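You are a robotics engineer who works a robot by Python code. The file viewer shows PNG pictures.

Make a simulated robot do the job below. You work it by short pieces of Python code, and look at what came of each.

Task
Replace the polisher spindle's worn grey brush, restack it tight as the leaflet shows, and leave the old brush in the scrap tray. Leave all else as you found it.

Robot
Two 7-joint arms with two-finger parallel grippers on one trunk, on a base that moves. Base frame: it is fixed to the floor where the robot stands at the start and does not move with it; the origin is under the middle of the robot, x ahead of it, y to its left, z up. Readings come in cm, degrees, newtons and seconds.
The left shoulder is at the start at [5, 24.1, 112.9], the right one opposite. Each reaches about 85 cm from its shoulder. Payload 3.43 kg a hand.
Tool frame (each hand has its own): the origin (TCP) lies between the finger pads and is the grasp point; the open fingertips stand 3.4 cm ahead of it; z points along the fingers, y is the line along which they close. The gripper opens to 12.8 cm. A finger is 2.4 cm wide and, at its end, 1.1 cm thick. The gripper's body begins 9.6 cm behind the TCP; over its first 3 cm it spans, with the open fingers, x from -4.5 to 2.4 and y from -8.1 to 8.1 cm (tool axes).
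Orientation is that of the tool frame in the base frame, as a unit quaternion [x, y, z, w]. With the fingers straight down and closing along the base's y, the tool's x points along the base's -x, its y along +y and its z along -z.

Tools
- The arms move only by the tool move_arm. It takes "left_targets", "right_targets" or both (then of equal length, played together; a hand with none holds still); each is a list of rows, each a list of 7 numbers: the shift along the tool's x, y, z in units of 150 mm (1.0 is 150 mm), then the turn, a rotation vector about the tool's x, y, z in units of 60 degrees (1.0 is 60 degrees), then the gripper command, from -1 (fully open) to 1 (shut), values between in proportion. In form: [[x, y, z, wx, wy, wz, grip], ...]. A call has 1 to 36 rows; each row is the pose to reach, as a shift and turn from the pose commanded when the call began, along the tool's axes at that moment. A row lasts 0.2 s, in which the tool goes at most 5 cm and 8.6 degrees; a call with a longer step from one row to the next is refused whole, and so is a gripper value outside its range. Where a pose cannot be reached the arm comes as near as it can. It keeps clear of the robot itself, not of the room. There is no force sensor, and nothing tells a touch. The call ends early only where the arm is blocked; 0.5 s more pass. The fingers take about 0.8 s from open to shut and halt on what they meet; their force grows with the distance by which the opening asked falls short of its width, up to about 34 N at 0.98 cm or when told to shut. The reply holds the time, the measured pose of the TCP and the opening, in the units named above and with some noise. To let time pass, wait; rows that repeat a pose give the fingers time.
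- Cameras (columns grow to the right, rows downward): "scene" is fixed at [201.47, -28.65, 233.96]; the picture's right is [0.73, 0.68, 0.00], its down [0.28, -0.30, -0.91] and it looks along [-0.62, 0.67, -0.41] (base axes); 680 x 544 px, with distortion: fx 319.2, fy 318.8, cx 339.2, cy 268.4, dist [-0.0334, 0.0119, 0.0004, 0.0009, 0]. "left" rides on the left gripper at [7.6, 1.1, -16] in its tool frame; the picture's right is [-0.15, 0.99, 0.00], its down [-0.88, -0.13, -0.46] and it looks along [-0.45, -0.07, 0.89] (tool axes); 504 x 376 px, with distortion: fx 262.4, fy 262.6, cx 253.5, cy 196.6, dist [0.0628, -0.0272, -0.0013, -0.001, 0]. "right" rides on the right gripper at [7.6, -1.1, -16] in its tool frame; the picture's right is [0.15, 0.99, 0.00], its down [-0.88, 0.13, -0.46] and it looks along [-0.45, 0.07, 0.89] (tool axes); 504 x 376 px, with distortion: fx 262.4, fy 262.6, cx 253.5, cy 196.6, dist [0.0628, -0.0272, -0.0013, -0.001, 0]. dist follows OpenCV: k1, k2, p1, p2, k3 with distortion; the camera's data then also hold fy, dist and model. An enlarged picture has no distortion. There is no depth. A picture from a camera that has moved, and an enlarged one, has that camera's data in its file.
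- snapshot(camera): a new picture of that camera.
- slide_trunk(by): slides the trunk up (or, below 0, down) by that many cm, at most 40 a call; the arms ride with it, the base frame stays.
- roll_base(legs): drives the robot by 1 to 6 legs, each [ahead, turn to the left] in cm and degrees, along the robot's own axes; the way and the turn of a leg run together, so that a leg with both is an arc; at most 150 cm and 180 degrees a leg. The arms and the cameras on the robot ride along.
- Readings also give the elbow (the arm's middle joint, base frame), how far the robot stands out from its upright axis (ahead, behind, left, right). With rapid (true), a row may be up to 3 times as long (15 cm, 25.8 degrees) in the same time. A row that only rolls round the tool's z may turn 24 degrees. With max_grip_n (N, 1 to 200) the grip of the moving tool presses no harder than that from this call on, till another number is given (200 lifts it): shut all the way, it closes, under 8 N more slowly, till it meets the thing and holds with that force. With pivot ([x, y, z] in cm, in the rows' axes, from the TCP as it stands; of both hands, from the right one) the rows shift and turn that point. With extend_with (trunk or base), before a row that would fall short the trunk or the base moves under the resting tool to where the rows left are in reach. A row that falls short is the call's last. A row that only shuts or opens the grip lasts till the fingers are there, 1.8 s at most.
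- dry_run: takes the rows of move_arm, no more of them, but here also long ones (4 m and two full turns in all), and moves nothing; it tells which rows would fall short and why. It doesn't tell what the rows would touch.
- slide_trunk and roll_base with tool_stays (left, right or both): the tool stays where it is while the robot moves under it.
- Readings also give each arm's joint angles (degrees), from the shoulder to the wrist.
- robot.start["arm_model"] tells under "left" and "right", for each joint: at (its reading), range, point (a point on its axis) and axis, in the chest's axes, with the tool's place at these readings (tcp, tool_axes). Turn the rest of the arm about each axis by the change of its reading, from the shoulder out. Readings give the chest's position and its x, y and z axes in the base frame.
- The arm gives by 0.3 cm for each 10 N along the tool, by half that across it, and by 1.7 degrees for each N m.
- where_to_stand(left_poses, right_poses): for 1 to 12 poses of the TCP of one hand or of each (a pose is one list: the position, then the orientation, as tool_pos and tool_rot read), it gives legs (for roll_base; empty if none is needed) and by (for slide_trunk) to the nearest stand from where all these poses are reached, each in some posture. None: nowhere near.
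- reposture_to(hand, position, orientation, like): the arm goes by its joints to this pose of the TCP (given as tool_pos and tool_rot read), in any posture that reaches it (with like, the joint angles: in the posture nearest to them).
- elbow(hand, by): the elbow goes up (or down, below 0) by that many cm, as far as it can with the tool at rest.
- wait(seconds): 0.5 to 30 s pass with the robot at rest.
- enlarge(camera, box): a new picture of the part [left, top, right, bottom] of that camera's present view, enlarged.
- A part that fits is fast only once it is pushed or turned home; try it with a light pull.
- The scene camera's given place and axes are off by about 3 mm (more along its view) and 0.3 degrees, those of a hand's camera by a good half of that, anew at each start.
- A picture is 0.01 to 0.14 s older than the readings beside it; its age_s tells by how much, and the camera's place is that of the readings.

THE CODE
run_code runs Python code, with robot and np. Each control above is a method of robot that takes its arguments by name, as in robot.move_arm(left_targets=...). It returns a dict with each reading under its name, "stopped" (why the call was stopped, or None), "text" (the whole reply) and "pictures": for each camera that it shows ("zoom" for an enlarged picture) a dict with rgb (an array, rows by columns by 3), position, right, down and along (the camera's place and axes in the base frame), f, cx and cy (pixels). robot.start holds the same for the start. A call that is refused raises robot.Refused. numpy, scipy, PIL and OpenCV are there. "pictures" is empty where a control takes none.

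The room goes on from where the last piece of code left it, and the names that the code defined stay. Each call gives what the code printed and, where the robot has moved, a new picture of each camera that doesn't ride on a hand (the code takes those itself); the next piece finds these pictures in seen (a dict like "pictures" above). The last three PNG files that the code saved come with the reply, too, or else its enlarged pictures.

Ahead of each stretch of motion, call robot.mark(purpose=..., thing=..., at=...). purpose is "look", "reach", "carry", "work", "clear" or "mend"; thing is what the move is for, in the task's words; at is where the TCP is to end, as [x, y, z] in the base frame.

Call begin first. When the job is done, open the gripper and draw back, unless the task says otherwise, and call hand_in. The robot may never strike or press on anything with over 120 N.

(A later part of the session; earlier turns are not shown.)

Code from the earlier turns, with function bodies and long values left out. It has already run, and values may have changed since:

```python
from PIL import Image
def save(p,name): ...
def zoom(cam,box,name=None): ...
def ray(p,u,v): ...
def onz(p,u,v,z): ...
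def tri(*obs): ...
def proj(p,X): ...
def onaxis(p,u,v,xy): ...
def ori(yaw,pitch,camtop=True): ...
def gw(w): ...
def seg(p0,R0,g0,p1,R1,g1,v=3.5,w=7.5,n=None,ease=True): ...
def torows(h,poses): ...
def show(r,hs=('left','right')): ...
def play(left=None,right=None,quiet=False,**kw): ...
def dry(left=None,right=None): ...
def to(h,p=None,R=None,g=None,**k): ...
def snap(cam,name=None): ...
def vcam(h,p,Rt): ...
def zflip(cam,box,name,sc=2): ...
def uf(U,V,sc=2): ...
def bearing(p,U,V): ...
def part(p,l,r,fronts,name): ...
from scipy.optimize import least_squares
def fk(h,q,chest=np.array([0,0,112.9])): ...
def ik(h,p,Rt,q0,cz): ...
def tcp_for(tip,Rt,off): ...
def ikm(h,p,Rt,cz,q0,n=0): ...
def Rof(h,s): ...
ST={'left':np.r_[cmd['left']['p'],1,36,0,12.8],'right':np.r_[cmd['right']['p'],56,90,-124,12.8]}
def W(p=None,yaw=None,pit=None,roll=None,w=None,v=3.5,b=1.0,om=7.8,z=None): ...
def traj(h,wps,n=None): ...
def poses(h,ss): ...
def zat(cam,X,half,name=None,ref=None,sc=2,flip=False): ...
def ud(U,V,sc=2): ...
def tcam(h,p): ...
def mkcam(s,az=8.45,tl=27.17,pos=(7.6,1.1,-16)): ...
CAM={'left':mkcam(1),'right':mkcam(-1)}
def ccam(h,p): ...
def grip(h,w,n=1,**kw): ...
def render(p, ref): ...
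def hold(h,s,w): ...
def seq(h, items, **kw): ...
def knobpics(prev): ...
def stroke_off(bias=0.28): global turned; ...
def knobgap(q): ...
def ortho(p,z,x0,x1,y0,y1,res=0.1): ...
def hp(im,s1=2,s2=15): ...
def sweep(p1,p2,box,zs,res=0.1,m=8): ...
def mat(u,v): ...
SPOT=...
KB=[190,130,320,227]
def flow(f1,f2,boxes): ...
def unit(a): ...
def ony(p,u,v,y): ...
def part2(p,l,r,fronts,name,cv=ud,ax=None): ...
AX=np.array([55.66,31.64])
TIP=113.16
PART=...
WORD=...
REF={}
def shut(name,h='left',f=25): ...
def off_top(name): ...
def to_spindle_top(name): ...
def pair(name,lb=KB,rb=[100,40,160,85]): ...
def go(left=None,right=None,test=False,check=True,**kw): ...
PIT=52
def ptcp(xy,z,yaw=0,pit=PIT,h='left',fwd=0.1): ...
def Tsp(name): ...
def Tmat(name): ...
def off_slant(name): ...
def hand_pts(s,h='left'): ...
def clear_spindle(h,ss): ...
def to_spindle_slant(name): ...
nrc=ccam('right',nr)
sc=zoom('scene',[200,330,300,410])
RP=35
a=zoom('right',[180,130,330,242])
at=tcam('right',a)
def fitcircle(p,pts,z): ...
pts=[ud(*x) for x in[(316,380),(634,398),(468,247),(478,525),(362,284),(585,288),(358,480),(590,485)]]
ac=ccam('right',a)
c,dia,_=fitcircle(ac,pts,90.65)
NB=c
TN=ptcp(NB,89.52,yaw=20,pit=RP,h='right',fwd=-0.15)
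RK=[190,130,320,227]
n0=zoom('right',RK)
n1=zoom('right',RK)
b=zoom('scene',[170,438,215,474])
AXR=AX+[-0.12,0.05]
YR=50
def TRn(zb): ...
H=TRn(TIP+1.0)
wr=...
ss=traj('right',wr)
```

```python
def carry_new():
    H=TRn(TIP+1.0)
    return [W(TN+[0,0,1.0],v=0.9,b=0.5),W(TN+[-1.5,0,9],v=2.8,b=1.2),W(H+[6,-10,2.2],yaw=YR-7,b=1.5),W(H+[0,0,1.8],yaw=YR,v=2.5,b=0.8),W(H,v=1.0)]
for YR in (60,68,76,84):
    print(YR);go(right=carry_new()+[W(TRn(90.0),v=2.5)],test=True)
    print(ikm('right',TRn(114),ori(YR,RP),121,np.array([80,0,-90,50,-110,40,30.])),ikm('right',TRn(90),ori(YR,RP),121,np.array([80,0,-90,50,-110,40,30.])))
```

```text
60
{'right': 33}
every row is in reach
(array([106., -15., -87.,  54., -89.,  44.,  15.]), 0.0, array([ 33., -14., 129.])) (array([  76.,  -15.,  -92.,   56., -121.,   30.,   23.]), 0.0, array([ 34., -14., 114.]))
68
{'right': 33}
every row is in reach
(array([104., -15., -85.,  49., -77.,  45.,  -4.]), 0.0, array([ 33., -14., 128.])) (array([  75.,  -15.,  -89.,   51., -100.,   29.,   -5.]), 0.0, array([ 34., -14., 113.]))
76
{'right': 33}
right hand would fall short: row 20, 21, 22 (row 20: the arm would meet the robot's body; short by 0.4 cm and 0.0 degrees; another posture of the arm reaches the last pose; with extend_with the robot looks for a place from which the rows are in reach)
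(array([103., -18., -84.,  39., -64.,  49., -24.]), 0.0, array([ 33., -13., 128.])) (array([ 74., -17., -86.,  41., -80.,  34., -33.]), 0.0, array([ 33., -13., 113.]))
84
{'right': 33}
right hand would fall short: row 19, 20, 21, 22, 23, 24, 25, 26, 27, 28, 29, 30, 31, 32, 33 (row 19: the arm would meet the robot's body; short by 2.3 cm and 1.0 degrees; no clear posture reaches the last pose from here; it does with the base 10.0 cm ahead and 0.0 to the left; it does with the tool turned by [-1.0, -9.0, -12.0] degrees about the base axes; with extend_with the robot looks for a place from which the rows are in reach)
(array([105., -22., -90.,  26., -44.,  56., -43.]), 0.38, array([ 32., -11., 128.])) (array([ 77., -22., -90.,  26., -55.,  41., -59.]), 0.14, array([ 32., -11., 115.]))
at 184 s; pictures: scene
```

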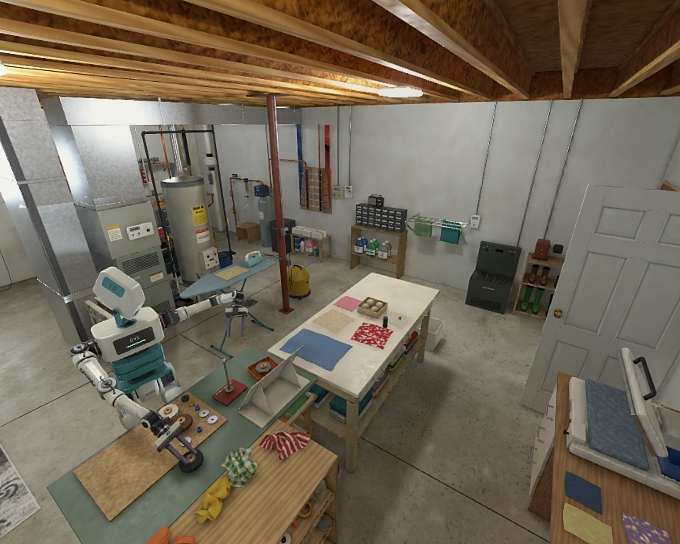

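```python
YR=64
robot.mark(purpose='carry',thing='new black brush',at=list(TRn(90.08)))
go(right=carry_new())
n2=zoom('right',RK);hl=zoom('left',[185,165,295,247]);hs=zoom('scene',[200,338,246,375])
Image.fromarray(np.hstack([n1['rgb'],n2['rgb']])).save('a.png')
Image.fromarray(hl['rgb'][::-1,::-1]).resize((1008,752),Image.LANCZOS).save('b.png');save(hs,'c.png')
```

```text
t 189.2 stopped None chest z 120.73
  right [54.72, 29.74, 120.51] err [ 0.04 -0.18 -0.01] [-0.  -0.1 -0.2] w 4.08 q [102.8, -15.2, -81.0, 51.7, -89.0, 47.2, 6.2] elb [33.7, -14.28, 127.52]
at 189 s; pictures: scene, a.png, b.png, c.png
```

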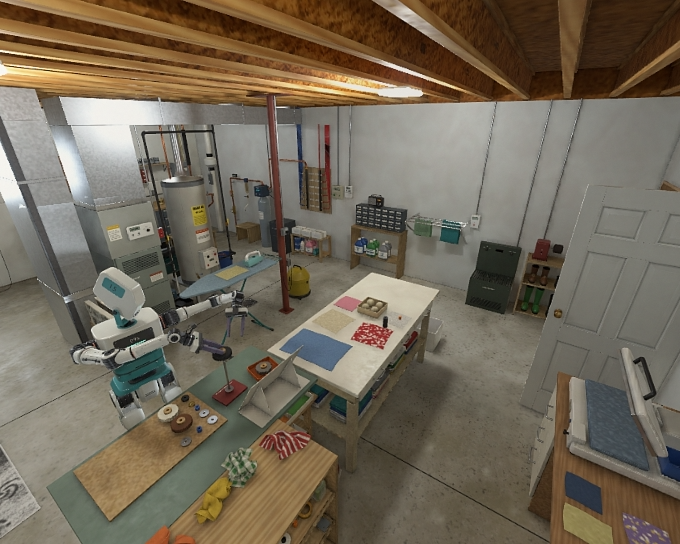

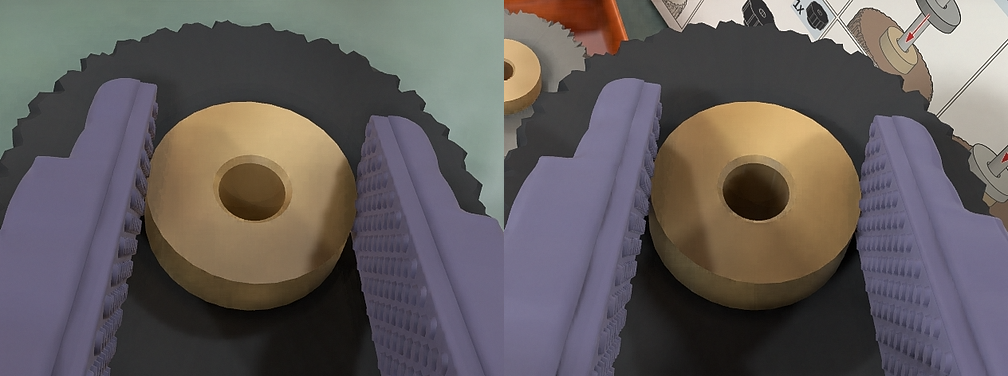

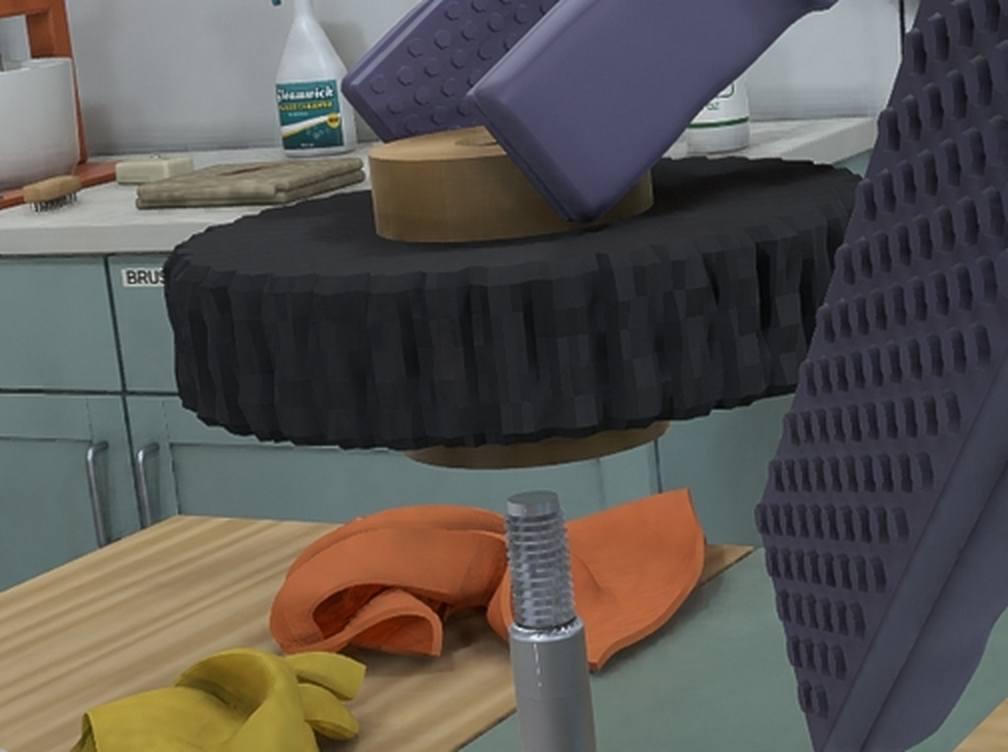

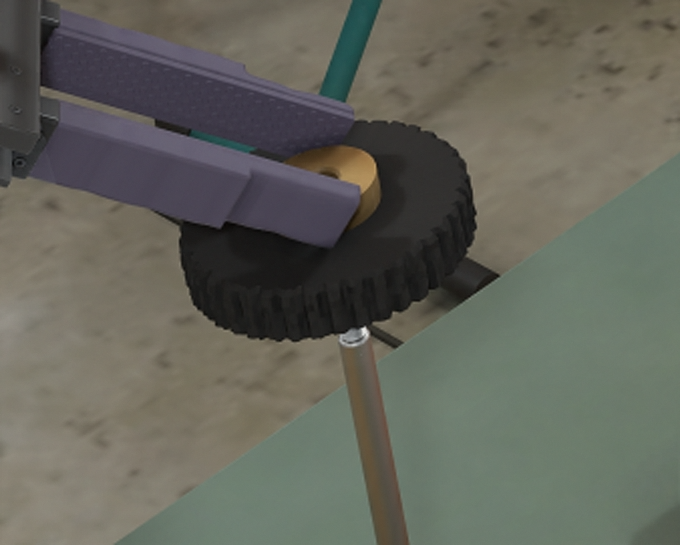

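```python
hlc=ccam('left',hl)
part2(hlc,(371,195),(652,185),[(440,162),(470,242)],'upper hub',cv=uf)
part2(hlc,(405,452),(670,425),[(520,468)],'lower hub',cv=uf)
part2(hlc,(511,650),(585,645),[(548,642)],'shaft',cv=uf)
part2(hlc,(519,745),(593,740),[],'shaft',cv=uf)
part2(hlc,(509,500),(558,498),[(533,504)],'tip',cv=uf)
hs2=zoom('scene',[212,343,232,371]);
Image.fromarray(hs2['rgb']).resize((1360,1090),Image.LANCZOS).save('a.png')
save(snap('right'),'b.png')
```

```text
upper hub dia 4.22 lateral(left+) -0.22 z [118.71, 117.54]
lower hub dia 4.1 lateral(left+) -0.23 z [114.15]
shaft dia 1.17 lateral(left+) -0.08 z [111.0]
shaft dia 1.18 lateral(left+) -0.05 z []
tip dia 0.76 lateral(left+) -0.09 z [113.17]
at 189 s; pictures: a.png, b.png
```

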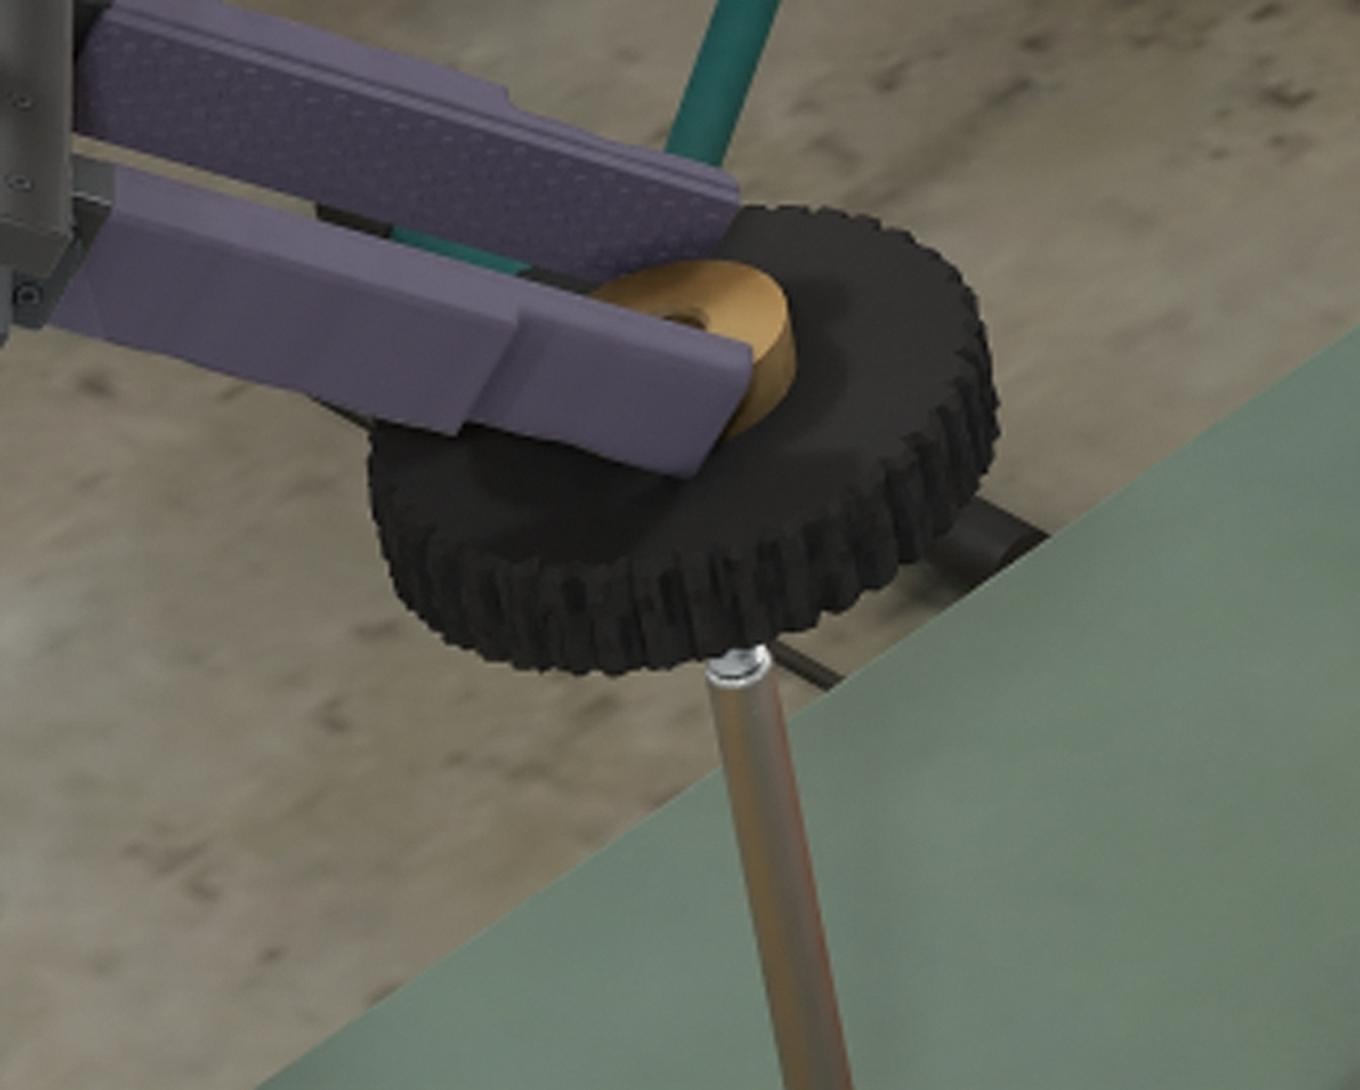

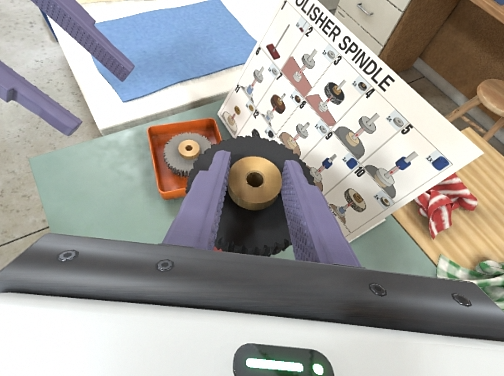

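```python
def fitr(p,pts,z,r,c0):
    P=np.array([onz(p,u,v,z)[:2] for u,v in pts])
    s=least_squares(lambda c:np.linalg.norm(P-c,axis=1)-r,c0);return s.x.round(2),round(float(np.std(s.fun)),3)
hp_=[ud(*x) for x in[(590,294),(620,277),(660,265),(700,260),(740,263),(770,277),(786,300),(784,322),(770,347),(755,360)]]
sp_=[ud(*x) for x in[(708,676),(720,686),(740,687),(760,679),(772,660)]]
print(fitr(hs2,hp_,118.71,2.1,AX),fitr(hs2,sp_,111.0,0.59,AX))
print('tip in scene earlier',onz(sc,163.5,194,113.17))
```

```text
(array([55.8 , 31.28]), 0.028) (array([55.88, 31.48]), 0.016)
tip in scene earlier [ 56.43646749  31.29717676 113.17      ]
at 189 s; pictures: none, as the robot has not moved
```

```python
AXR=AXR+[0.06,0.16]
go(right=[W(TRn(TIP+0.4),v=0.6,b=0.5),W(TRn(109.8),v=0.8)])
n3=zoom('right',RK);hl=zoom('left',[185,135,295,217])
Image.fromarray(np.hstack([n2['rgb'],n3['rgb'],hl['rgb'][::-1,::-1]])).save('a.png')
```

```text
t 191.1 stopped None chest z 120.73
  right [54.88, 30.01, 116.04] err [ 0.14 -0.07 -0.12] [-0.  -0.1 -0.2] w 4.08 q [98.6, -14.4, -84.4, 54.5, -92.2, 43.0, 8.4] elb [34.5, -14.46, 125.5]
at 191 s; pictures: scene, a.png
```

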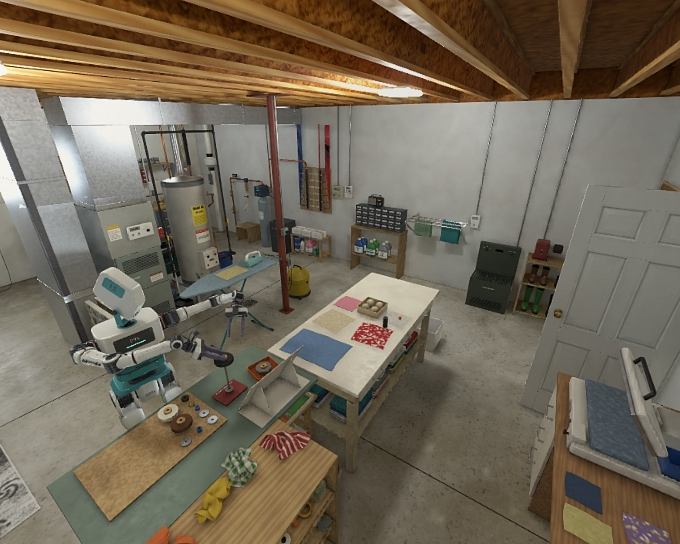

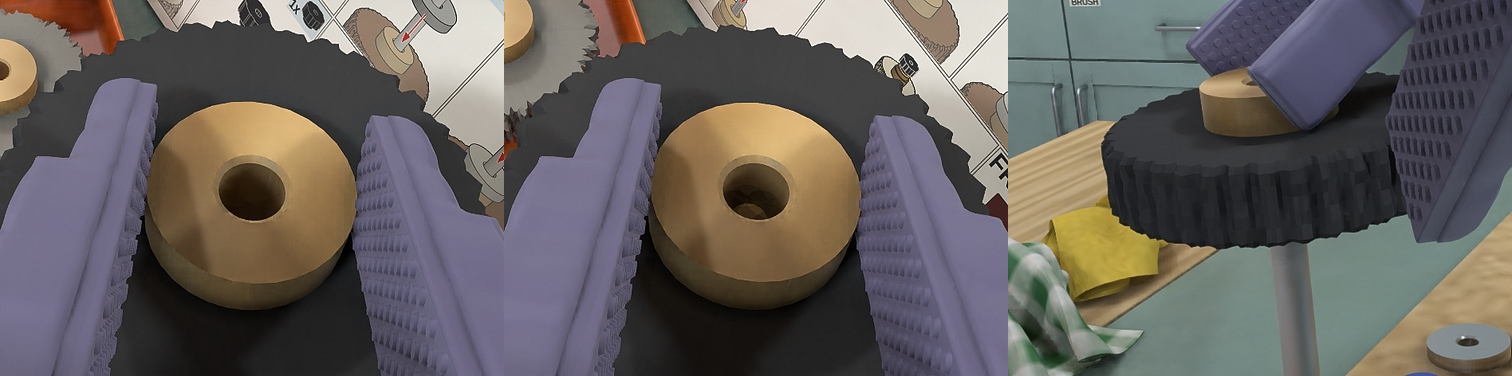

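```python
go(right=[W(TRn(91.3),v=1.7,b=0.6),W(TRn(90.03),v=0.7)])
n4=zoom('right',RK)
robot.mark(purpose='clear',thing='new black brush',at=[52,-27,119])
grip('right',6.3,quiet=True)
n5=zoom('right',RK);hl=zoom('left',[170,30,290,120])
Image.fromarray(np.hstack([n4['rgb'],n5['rgb'],hl['rgb'][::-1,::-1]])).save('a.png')
s_=zoom('scene',[200,362,260,410]);save(s_,'b.png')
```

```text
t 194.4 stopped None chest z 120.75
  right [54.81, 30.01, 96.36] err [ 0.07 -0.07 -0.03] [-0.1  0.  -0.1] w 4.08 q [80.3, -15.1, -98.5, 52.8, -103.8, 25.2, 11.7] elb [34.12, -14.2, 115.67]
at 195 s; pictures: scene, a.png, b.png
```

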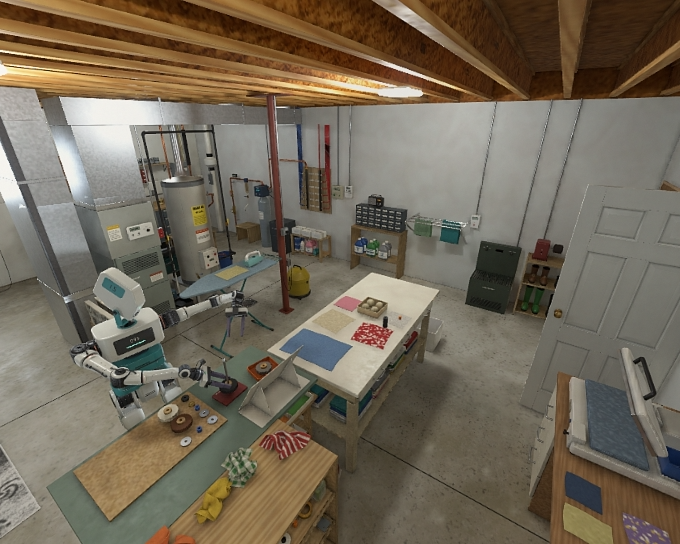

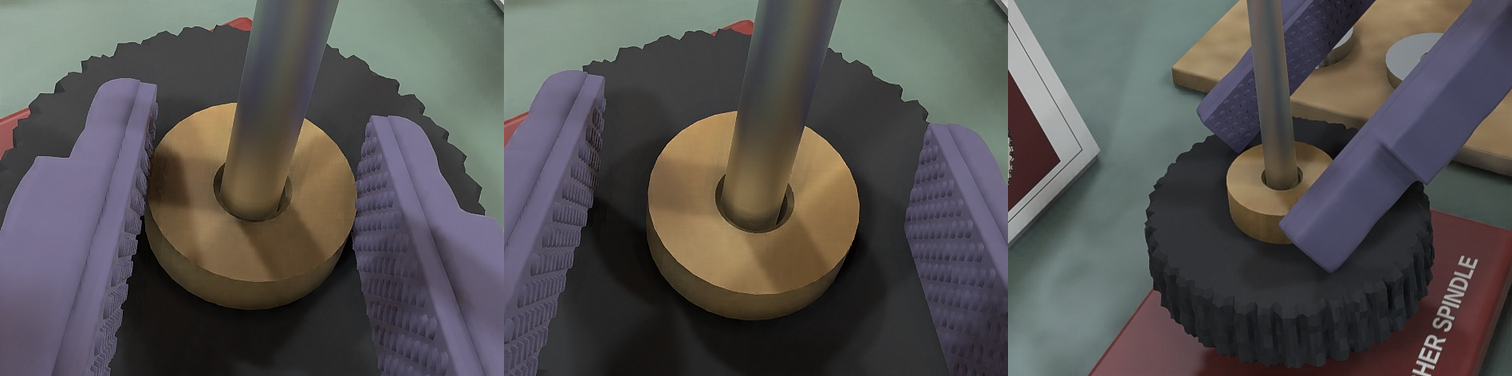

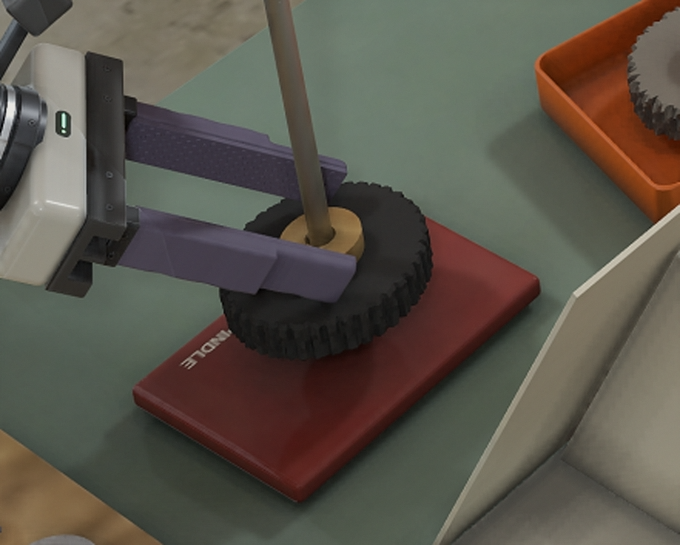

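```python
s=ST['right'];f=np.array([np.cos(np.radians(YR)),np.sin(np.radians(YR)),0])
wr=[W(s[:3]-2*f+[0,0,2],v=2,b=0.8),W(s[:3]-9*f+[0,0,7],v=3.5,b=1.5),W([52,-27,119],yaw=56,pit=11,w=12.8,v=4)]
E=Tmat('flange4')+[0,0.1,0.04]
wl=[W([44,40,116.5],yaw=-32,pit=43,v=1.0,b=1.5),W([46,22,110],yaw=0,pit=PIT,v=3,b=2),W(E+[-2,1,8],w=7.0,v=3,b=1.5),W(E+[0,0,1.5],v=2.5,b=0.7),W(E,v=0.9)]
tl,tr=traj('left',wl),traj('right',wr)
from scipy.spatial.distance import cdist
print(len(tl),len(tr),[round(cdist(hand_pts(a,'left'),hand_pts(tr[min(i,len(tr)-1)],'right')).min()) for i,a in enumerate(tl)])
print(clear_spindle('left',tl),clear_spindle('right',tr))
robot.mark(purpose='reach',thing='steel flange',at=list(E))
go(wl,wr)
m0=zoom('left',KB);b=zoom('right',[105,105,175,157])
Image.fromarray(np.hstack([REF['flange4']['on']['rgb'],m0['rgb']])).save('a.png');Image.fromarray(b['rgb']).resize((1008,752),Image.LANCZOS).save('b.png')
```

```text
31 19 [15, 15, 16, 17, 18, 18, 19, 20, 21, 21, 21, 22, 23, 23, 23, 24, 25, 26, 25, 23, 21, 20, 18, 17, 17, 17, 18, 20, 21, 21, 22]
[15.1 14.4 13.7 13.  12.4 11.8 11.3 10.4  9.3  7.7  6.5  5.9  5.9  6.4
  7.2  8.2  9.6 10.3 10.9 12.2 13.9 16.  18.  20.  21.8 23.1 23.8 24.2
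 24.3 24.3 24.3] [ 2.4  2.4  3.5  5.7  8.2 11.  14.1 17.2 20.4 23.7 27.1 30.4 33.8 37.2
 40.7 44.2 47.7 50.8 51.9]
t 201.7 stopped None chest z 120.81
  left [68.63, -1.33, 90.65] err [0.17 0.02 0.03] [ 0.1 -0.2 -0.1] w 6.97 q [85.2, -2.1, -107.7, 52.8, 59.0, -55.4, 71.7] elb [35.71, 20.99, 117.62]
  right [51.97, -26.86, 119.11] err [-0.03  0.14  0.11] [-0.2  0.  -0.1] w 12.64 q [77.6, 83.6, -71.5, 104.5, -26.3, 39.2, -65.2] elb [10.37, -54.72, 120.39]
at 202 s; pictures: scene, a.png, b.png
```

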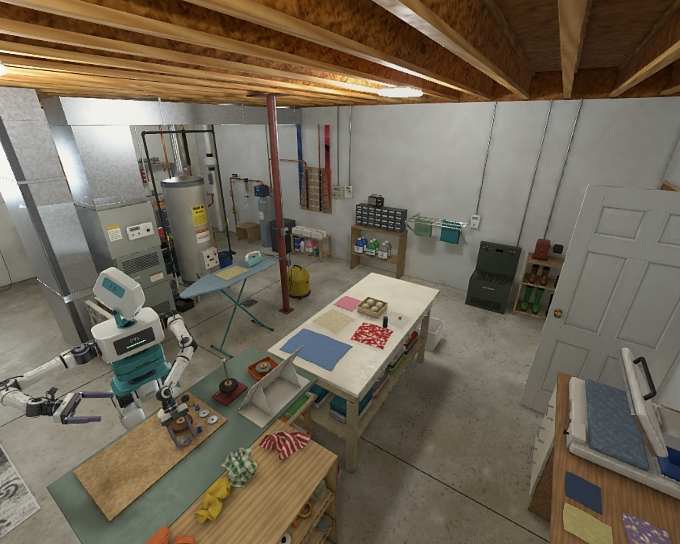

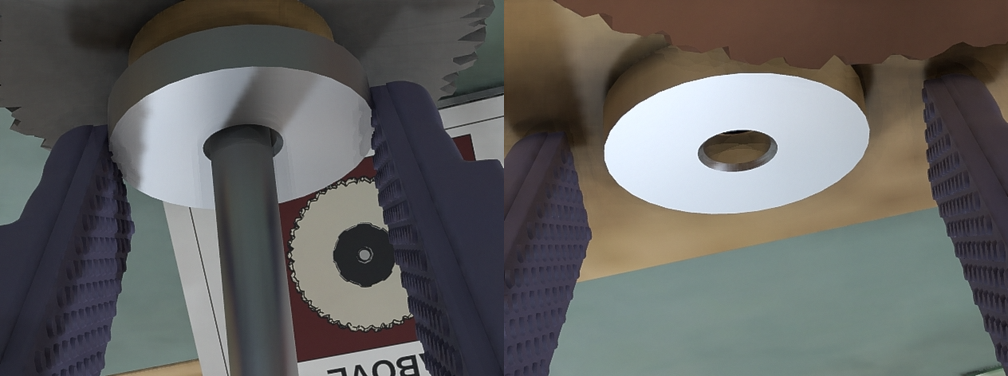

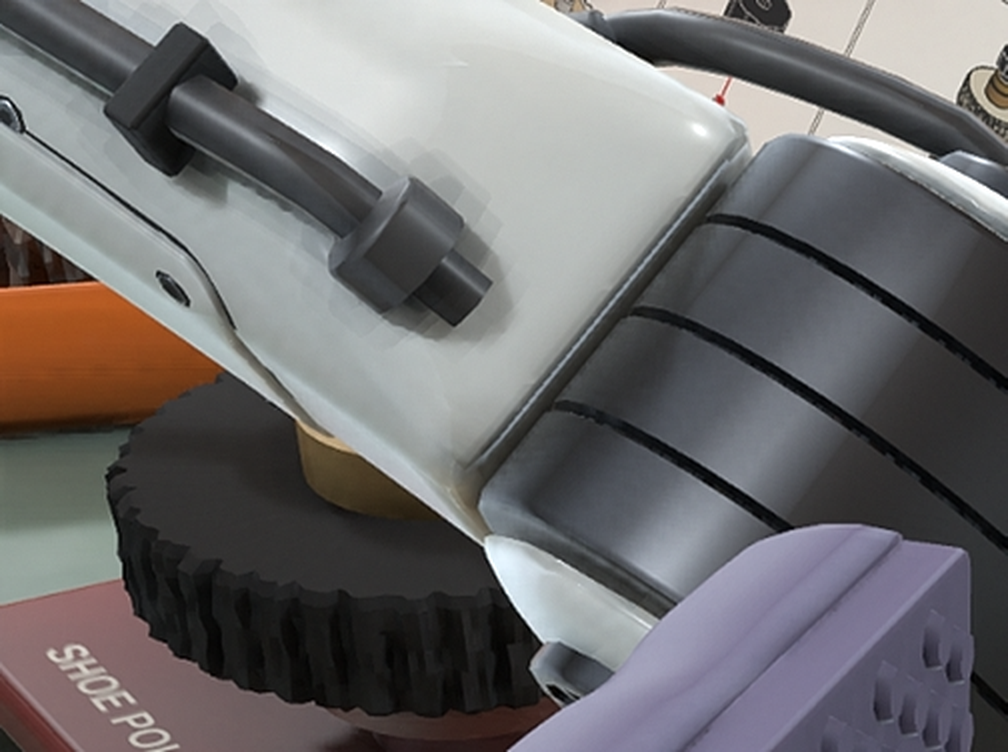

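```python
HB=[100,36,160,81]
def hover_slant(name,corr=(0,0,0)):
    bot=PART[name][0];T=Tsp(name)+corr;s=ST['left'][:3].copy();d=np.r_[unit(SPOT[name]-AX),0]
    shut(name);REF[name]['re']=zoom('left',KB)
    robot.mark(purpose='carry',thing=WORD[name],at=list(T))
    zc=T[2]+TIP-bot
    go([W(s+[0,0,1.0],v=0.9,b=0.5),W(s+[0,0,11],v=3.2,b=1.5),W(np.r_[T[:2],zc+2.6]+10*unit(d*[0.3,1,0]),b=1.2),W(np.r_[T[:2],zc+2.4],v=2.6,b=0.8),W(z=zc+0.7,v=1.0)])
    return hoverpics(name)
def hoverpics(name):
    a=zoom('left',KB);b=zoom('right',HB);REF[name]['hov']=a;REF[name]['side']=b
    Image.fromarray(np.hstack([REF[name]['on']['rgb'],a['rgb']])).save('a.png');Image.fromarray(b['rgb']).resize((1008,752),Image.LANCZOS).save('b.png')
    return a,b
a,b=hover_slant('flange4')
hb=zoom('right',[105,105,175,157]);Image.fromarray(hb['rgb']).resize((1008,752),Image.LANCZOS).save('c.png')
```

```text
gripped flange4 4.94
t 208.4 stopped None chest z 120.77
  left [54.42, 31.6, 117.27] err [0.13 0.04 0.03] [-0.1  0.1 -0.1] w 4.94 q [118.3, 64.3, -95.9, 108.8, 81.2, -77.5, 45.7] elb [18.57, 51.33, 127.76]
at 208 s; pictures: scene, a.png, b.png, c.png
```

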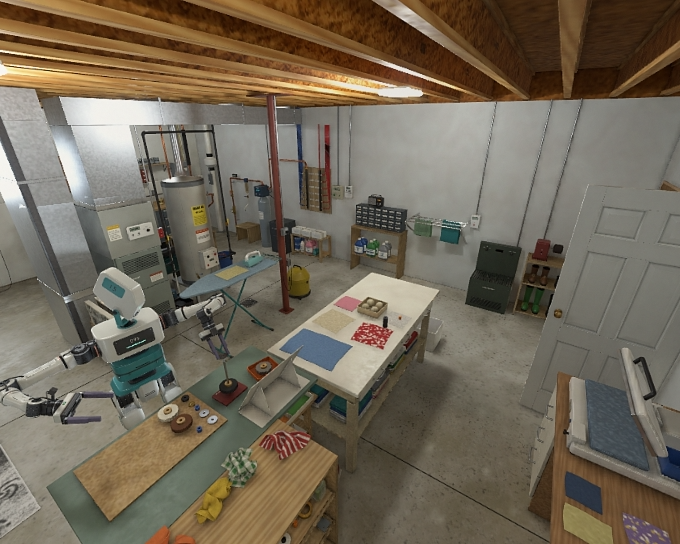

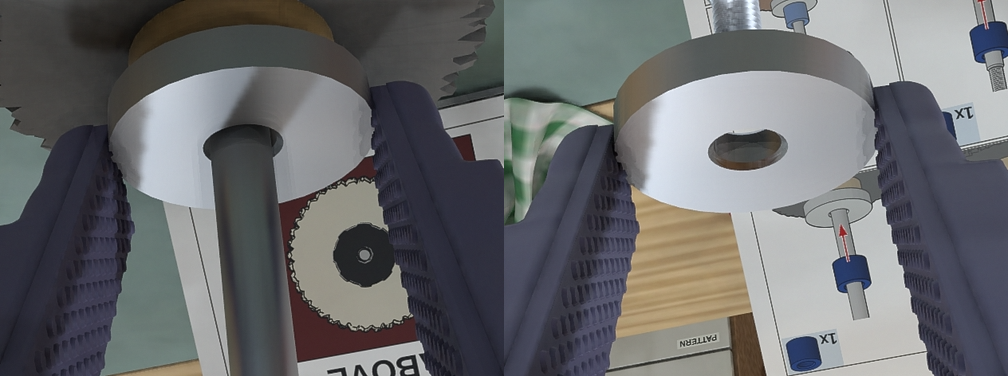

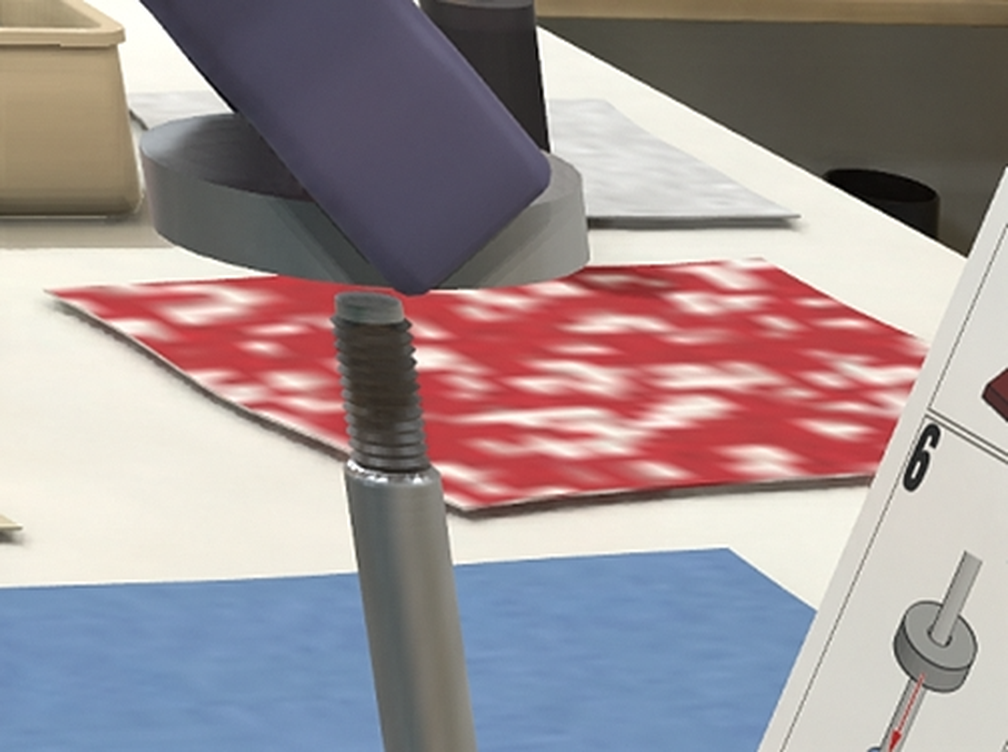

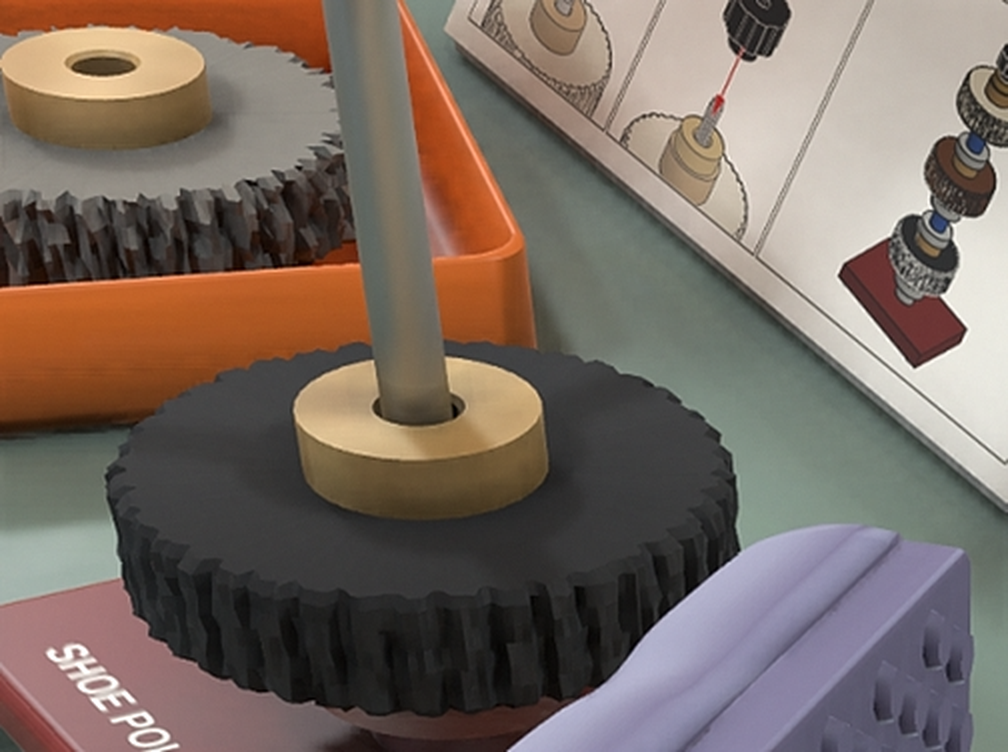

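```python
bc=ccam('right',b);hbc=ccam('right',hb)
part2(bc,(143,185),(587,225),[(290,277)],'flange')
part2(bc,(345,480),(443,485),[(395,484)],'shaft')
part2(bc,(380,740),(474,740),[],'shaft')
print(ony(bc,*ud(367,299),31.64))
part2(hbc,(297,440),(547,440),[(420,461),(428,519)],'black hub')
part2(hbc,(372,340),(444,340),[],'shaft')
ac=ccam('left',a)
print('thread in left',ony(ac,233.5,15,0) if 0 else '',onaxis(ac,233.5,15,AX))
part2(ac,(210,12),(256,12),[],'thread',cv=lambda u,v:(u,v))
part2(ac,(112,110),(372,100),[],'flange',cv=lambda u,v:(u,v))
```

```text
flange dia 5.22 lateral(left+) 0.03 z [114.06]
shaft dia 1.2 lateral(left+) 0.19 z [111.22]
shaft dia 1.2 lateral(left+) 0.24 z []
[ 55.44585603  31.64       113.33219713]
black hub dia 4.23 lateral(left+) 0.19 z [94.69, 93.54]
shaft dia 1.2 lateral(left+) 0.21 z []
thread in left  [ 55.66  31.63 111.51]
thread dia 0.96 lateral(left+) -0.01 z []
flange dia 5.14 lateral(left+) -0.05 z []
at 208 s; pictures: none, as the robot has not moved
```

```python
def seat(name,dxy=(0,0),dz=0.0):
    bot,top,dia,tz,ro=PART[name];s=ST['left'][:3]+[dxy[0],dxy[1],0];z0=s[2]-0.7  # z0: the part's underside level with the tip
    zs=z0-(TIP-bot)+dz-0.03
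    w=[W(np.r_[s[:2],z0+0.2],v=0.6,b=0.5)]
    if zs<z0-4.5: w+=[W(z=z0-3.0,v=0.85,b=0.7),W(z=zs+1.1,v=1.7,b=0.6)]
    go(w+[W(z=zs,v=0.7)])
    REF[name]['seat']=zoom('left',KB)
    robot.mark(purpose='clear',thing=WORD[name],at=list(ST['left'][:3]))
    grip('left',dia+1.8,quiet=True);REF[name]['left']=zoom('left',KB)
    Image.fromarray(np.hstack([REF[name][k]['rgb'] for k in('on','seat','left')])).save('seat.png')
def leave_slant():
    s=ST['left'][:3].copy()
    return [W(s+[-1,0,1.6],v=1.6,b=0.7),W([s[0]-6,s[1],max(s[2]+4.5,103)],v=3,b=1.0),W([s[0]-7.5,s[1]-7.5,104.5],b=1.2)]
def to_mat_slant(name,corr=(0,0,0)):
    E=Tmat(name)+corr
    robot.mark(purpose='reach',thing=WORD[name],at=list(E))
    w=leave_slant()+[W(E+[-2,0,7],w=PART[name][2]+1.8,b=1.5),W(E+[0,0,1.5],v=2.5,b=0.7),W(E,v=0.9)]
    print(clear_spindle('left',traj('left',w)))
    go(w);m=zoom('left',KB);REF[name]['pre']=m
    Image.fromarray(np.hstack([REF[name]['on']['rgb'],m['rgb']])).save('pre.png')
seat('flange4',(-0.15,0.04),-0.08)
to_mat_slant('spacer5',(0,0.0,0.2))
```

```text
t 211.9 stopped None chest z 120.77
  left [54.21, 31.66, 97.87] err [ 0.07  0.06 -0.06] [-0.1 -0.2 -0. ] w 4.94 q [96.9, 67.9, -106.4, 115.7, 55.1, -56.7, 60.3] elb [18.51, 52.04, 121.8]
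[ 2.8  2.8  3.5  4.2  4.6  5.1  5.7  6.9  6.9  7.7  9.6 11.9 14.1 15.8
 16.5 16.5 16.5 16.5 16.5]
t 217.3 stopped None chest z 121.05
  left [67.19, 6.57, 90.81] err [ 0.03  0.13 -0.09] [0.1 0.2 0. ] w 4.38 q [85.3, 13.9, -104.9, 70.7, 53.1, -57.2, 73.8] elb [35.29, 29.53, 118.06]
at 217 s; pictures: scene, seat.png, pre.png
```

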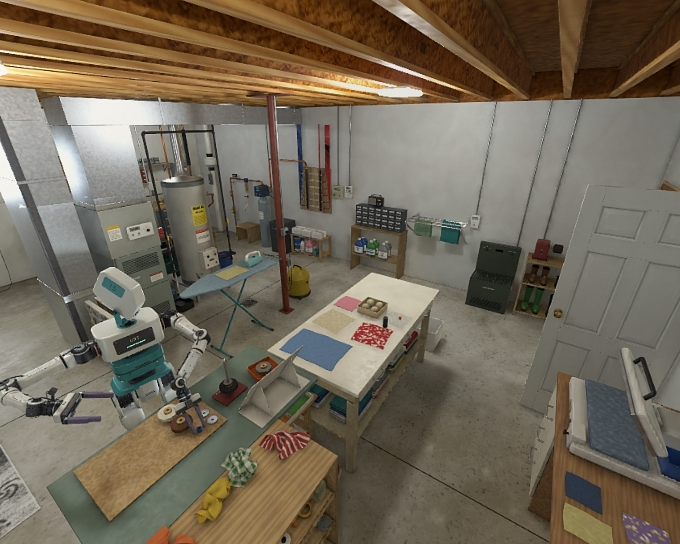

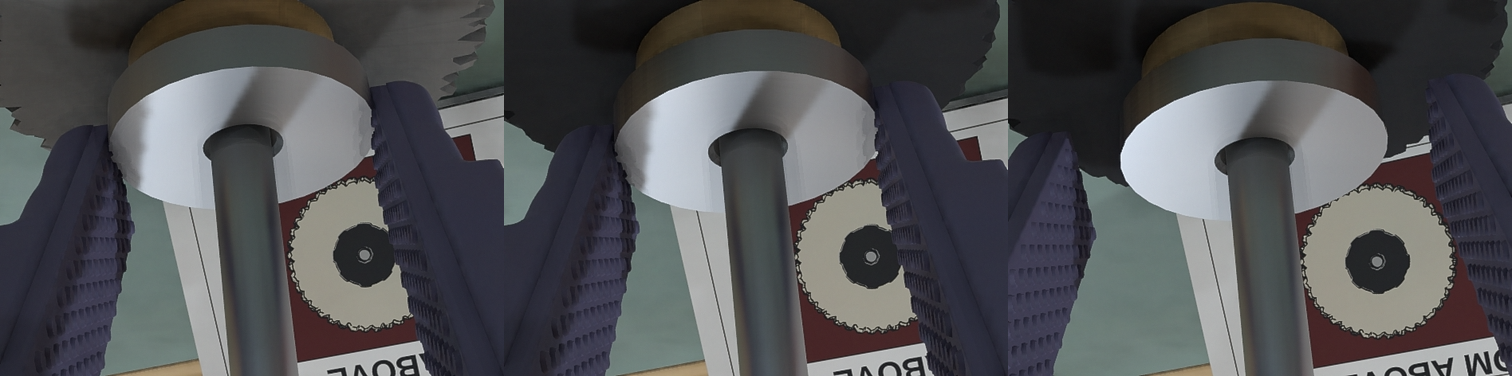

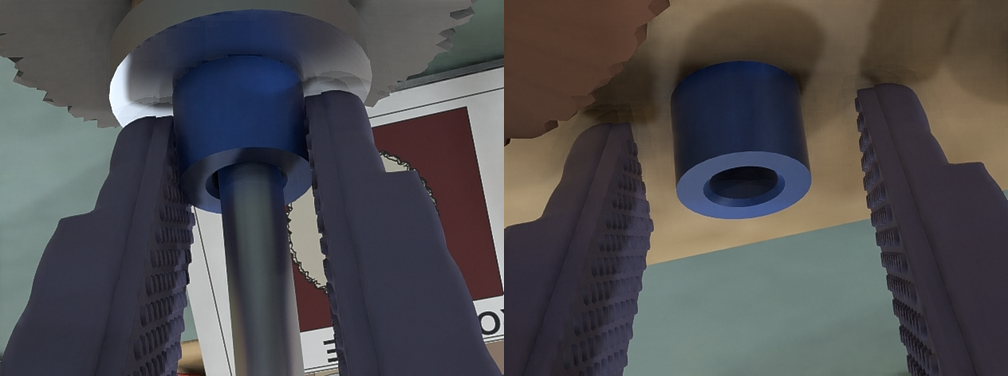

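```python
a,b=hover_slant('spacer5',(-0.13,0.03,0))
```

```text
gripped spacer5 2.44
t 223.2 stopped None chest z 120.9
  left [54.29, 31.68, 117.26] err [ 0.13  0.09 -0.1 ] [0.2 0.2 0.2] w 2.44 q [113.9, 64.5, -91.0, 109.1, 79.7, -79.3, 45.6] elb [18.65, 51.35, 126.96]
at 223 s; pictures: scene, a.png, b.png
```

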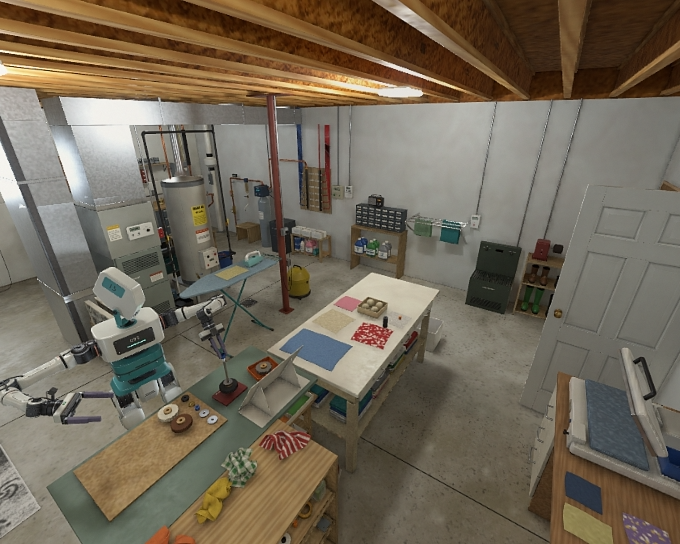

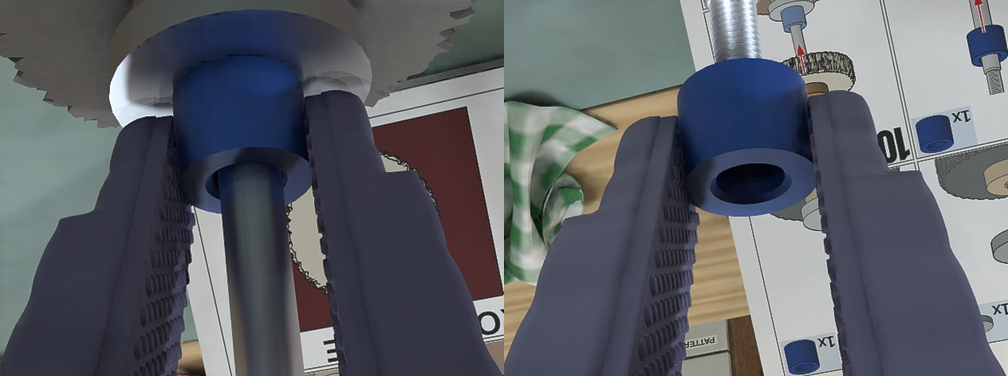

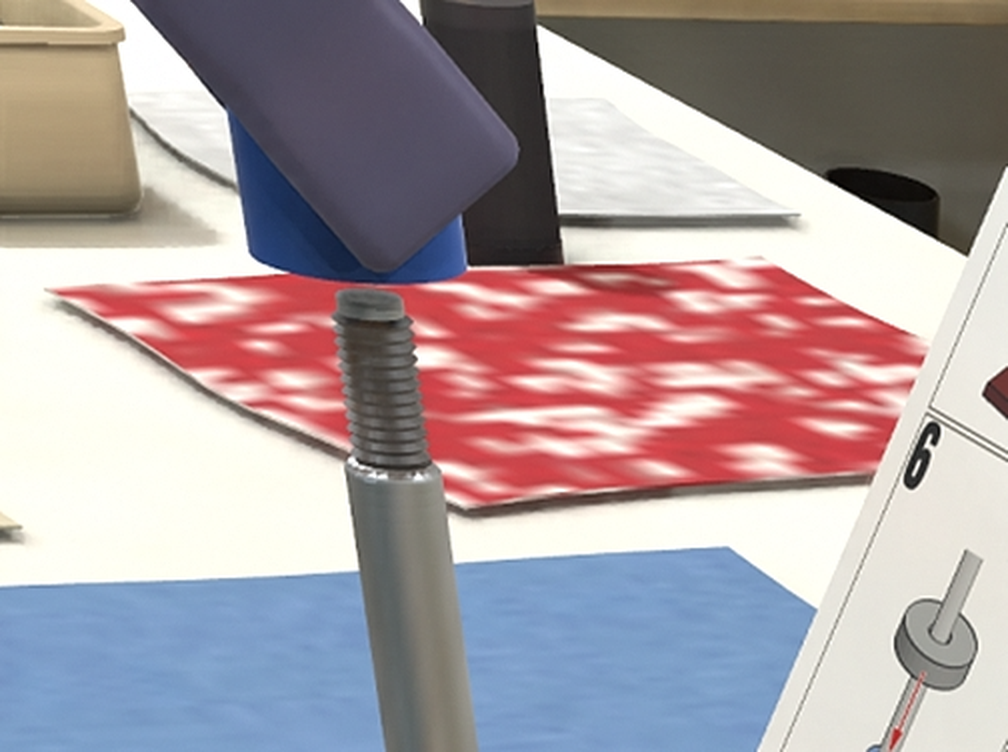

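```python
seat('spacer5',(0.04,0.0),0.03)
to_mat_slant('flange6',(0.05,0.0,0.0))
Image.open('seat.png').save('seat0.png')
a,b=hover_slant('flange6',(-0.08,0.03,0))
Image.open('seat.png').save('seat0.png')
```

```text
t 226.7 stopped None chest z 120.95
  left [54.3, 31.83, 99.02] err [ 0.1   0.24 -0.06] [-0.1 -0.  -0. ] w 2.45 q [93.9, 68.6, -101.0, 116.0, 56.1, -59.1, 58.3] elb [18.35, 52.64, 121.46]
[1.5 1.5 2.6 3.8 4.7 5.6 5.8 5.7 4.5 5.2 6.8 8.  8.6 8.6 8.6 8.6 8.6]
t 231.5 stopped None chest z 120.86
  left [66.06, 14.48, 90.61] err [0.14 0.14 0.03] [ 0.  -0.1 -0.1] w 6.94 q [84.1, 27.7, -102.6, 81.1, 49.8, -55.8, 70.8] elb [33.03, 36.86, 117.44]
gripped flange6 4.95
t 236.9 stopped None chest z 120.99
  left [54.34, 31.45, 117.24] err [ 0.13 -0.14  0.  ] [0.  0.1 0. ] w 4.95 q [110.8, 64.6, -87.4, 109.5, 78.6, -80.3, 45.5] elb [19.29, 51.46, 126.5]
at 237 s; pictures: scene, a.png, b.png, seat0.png
```

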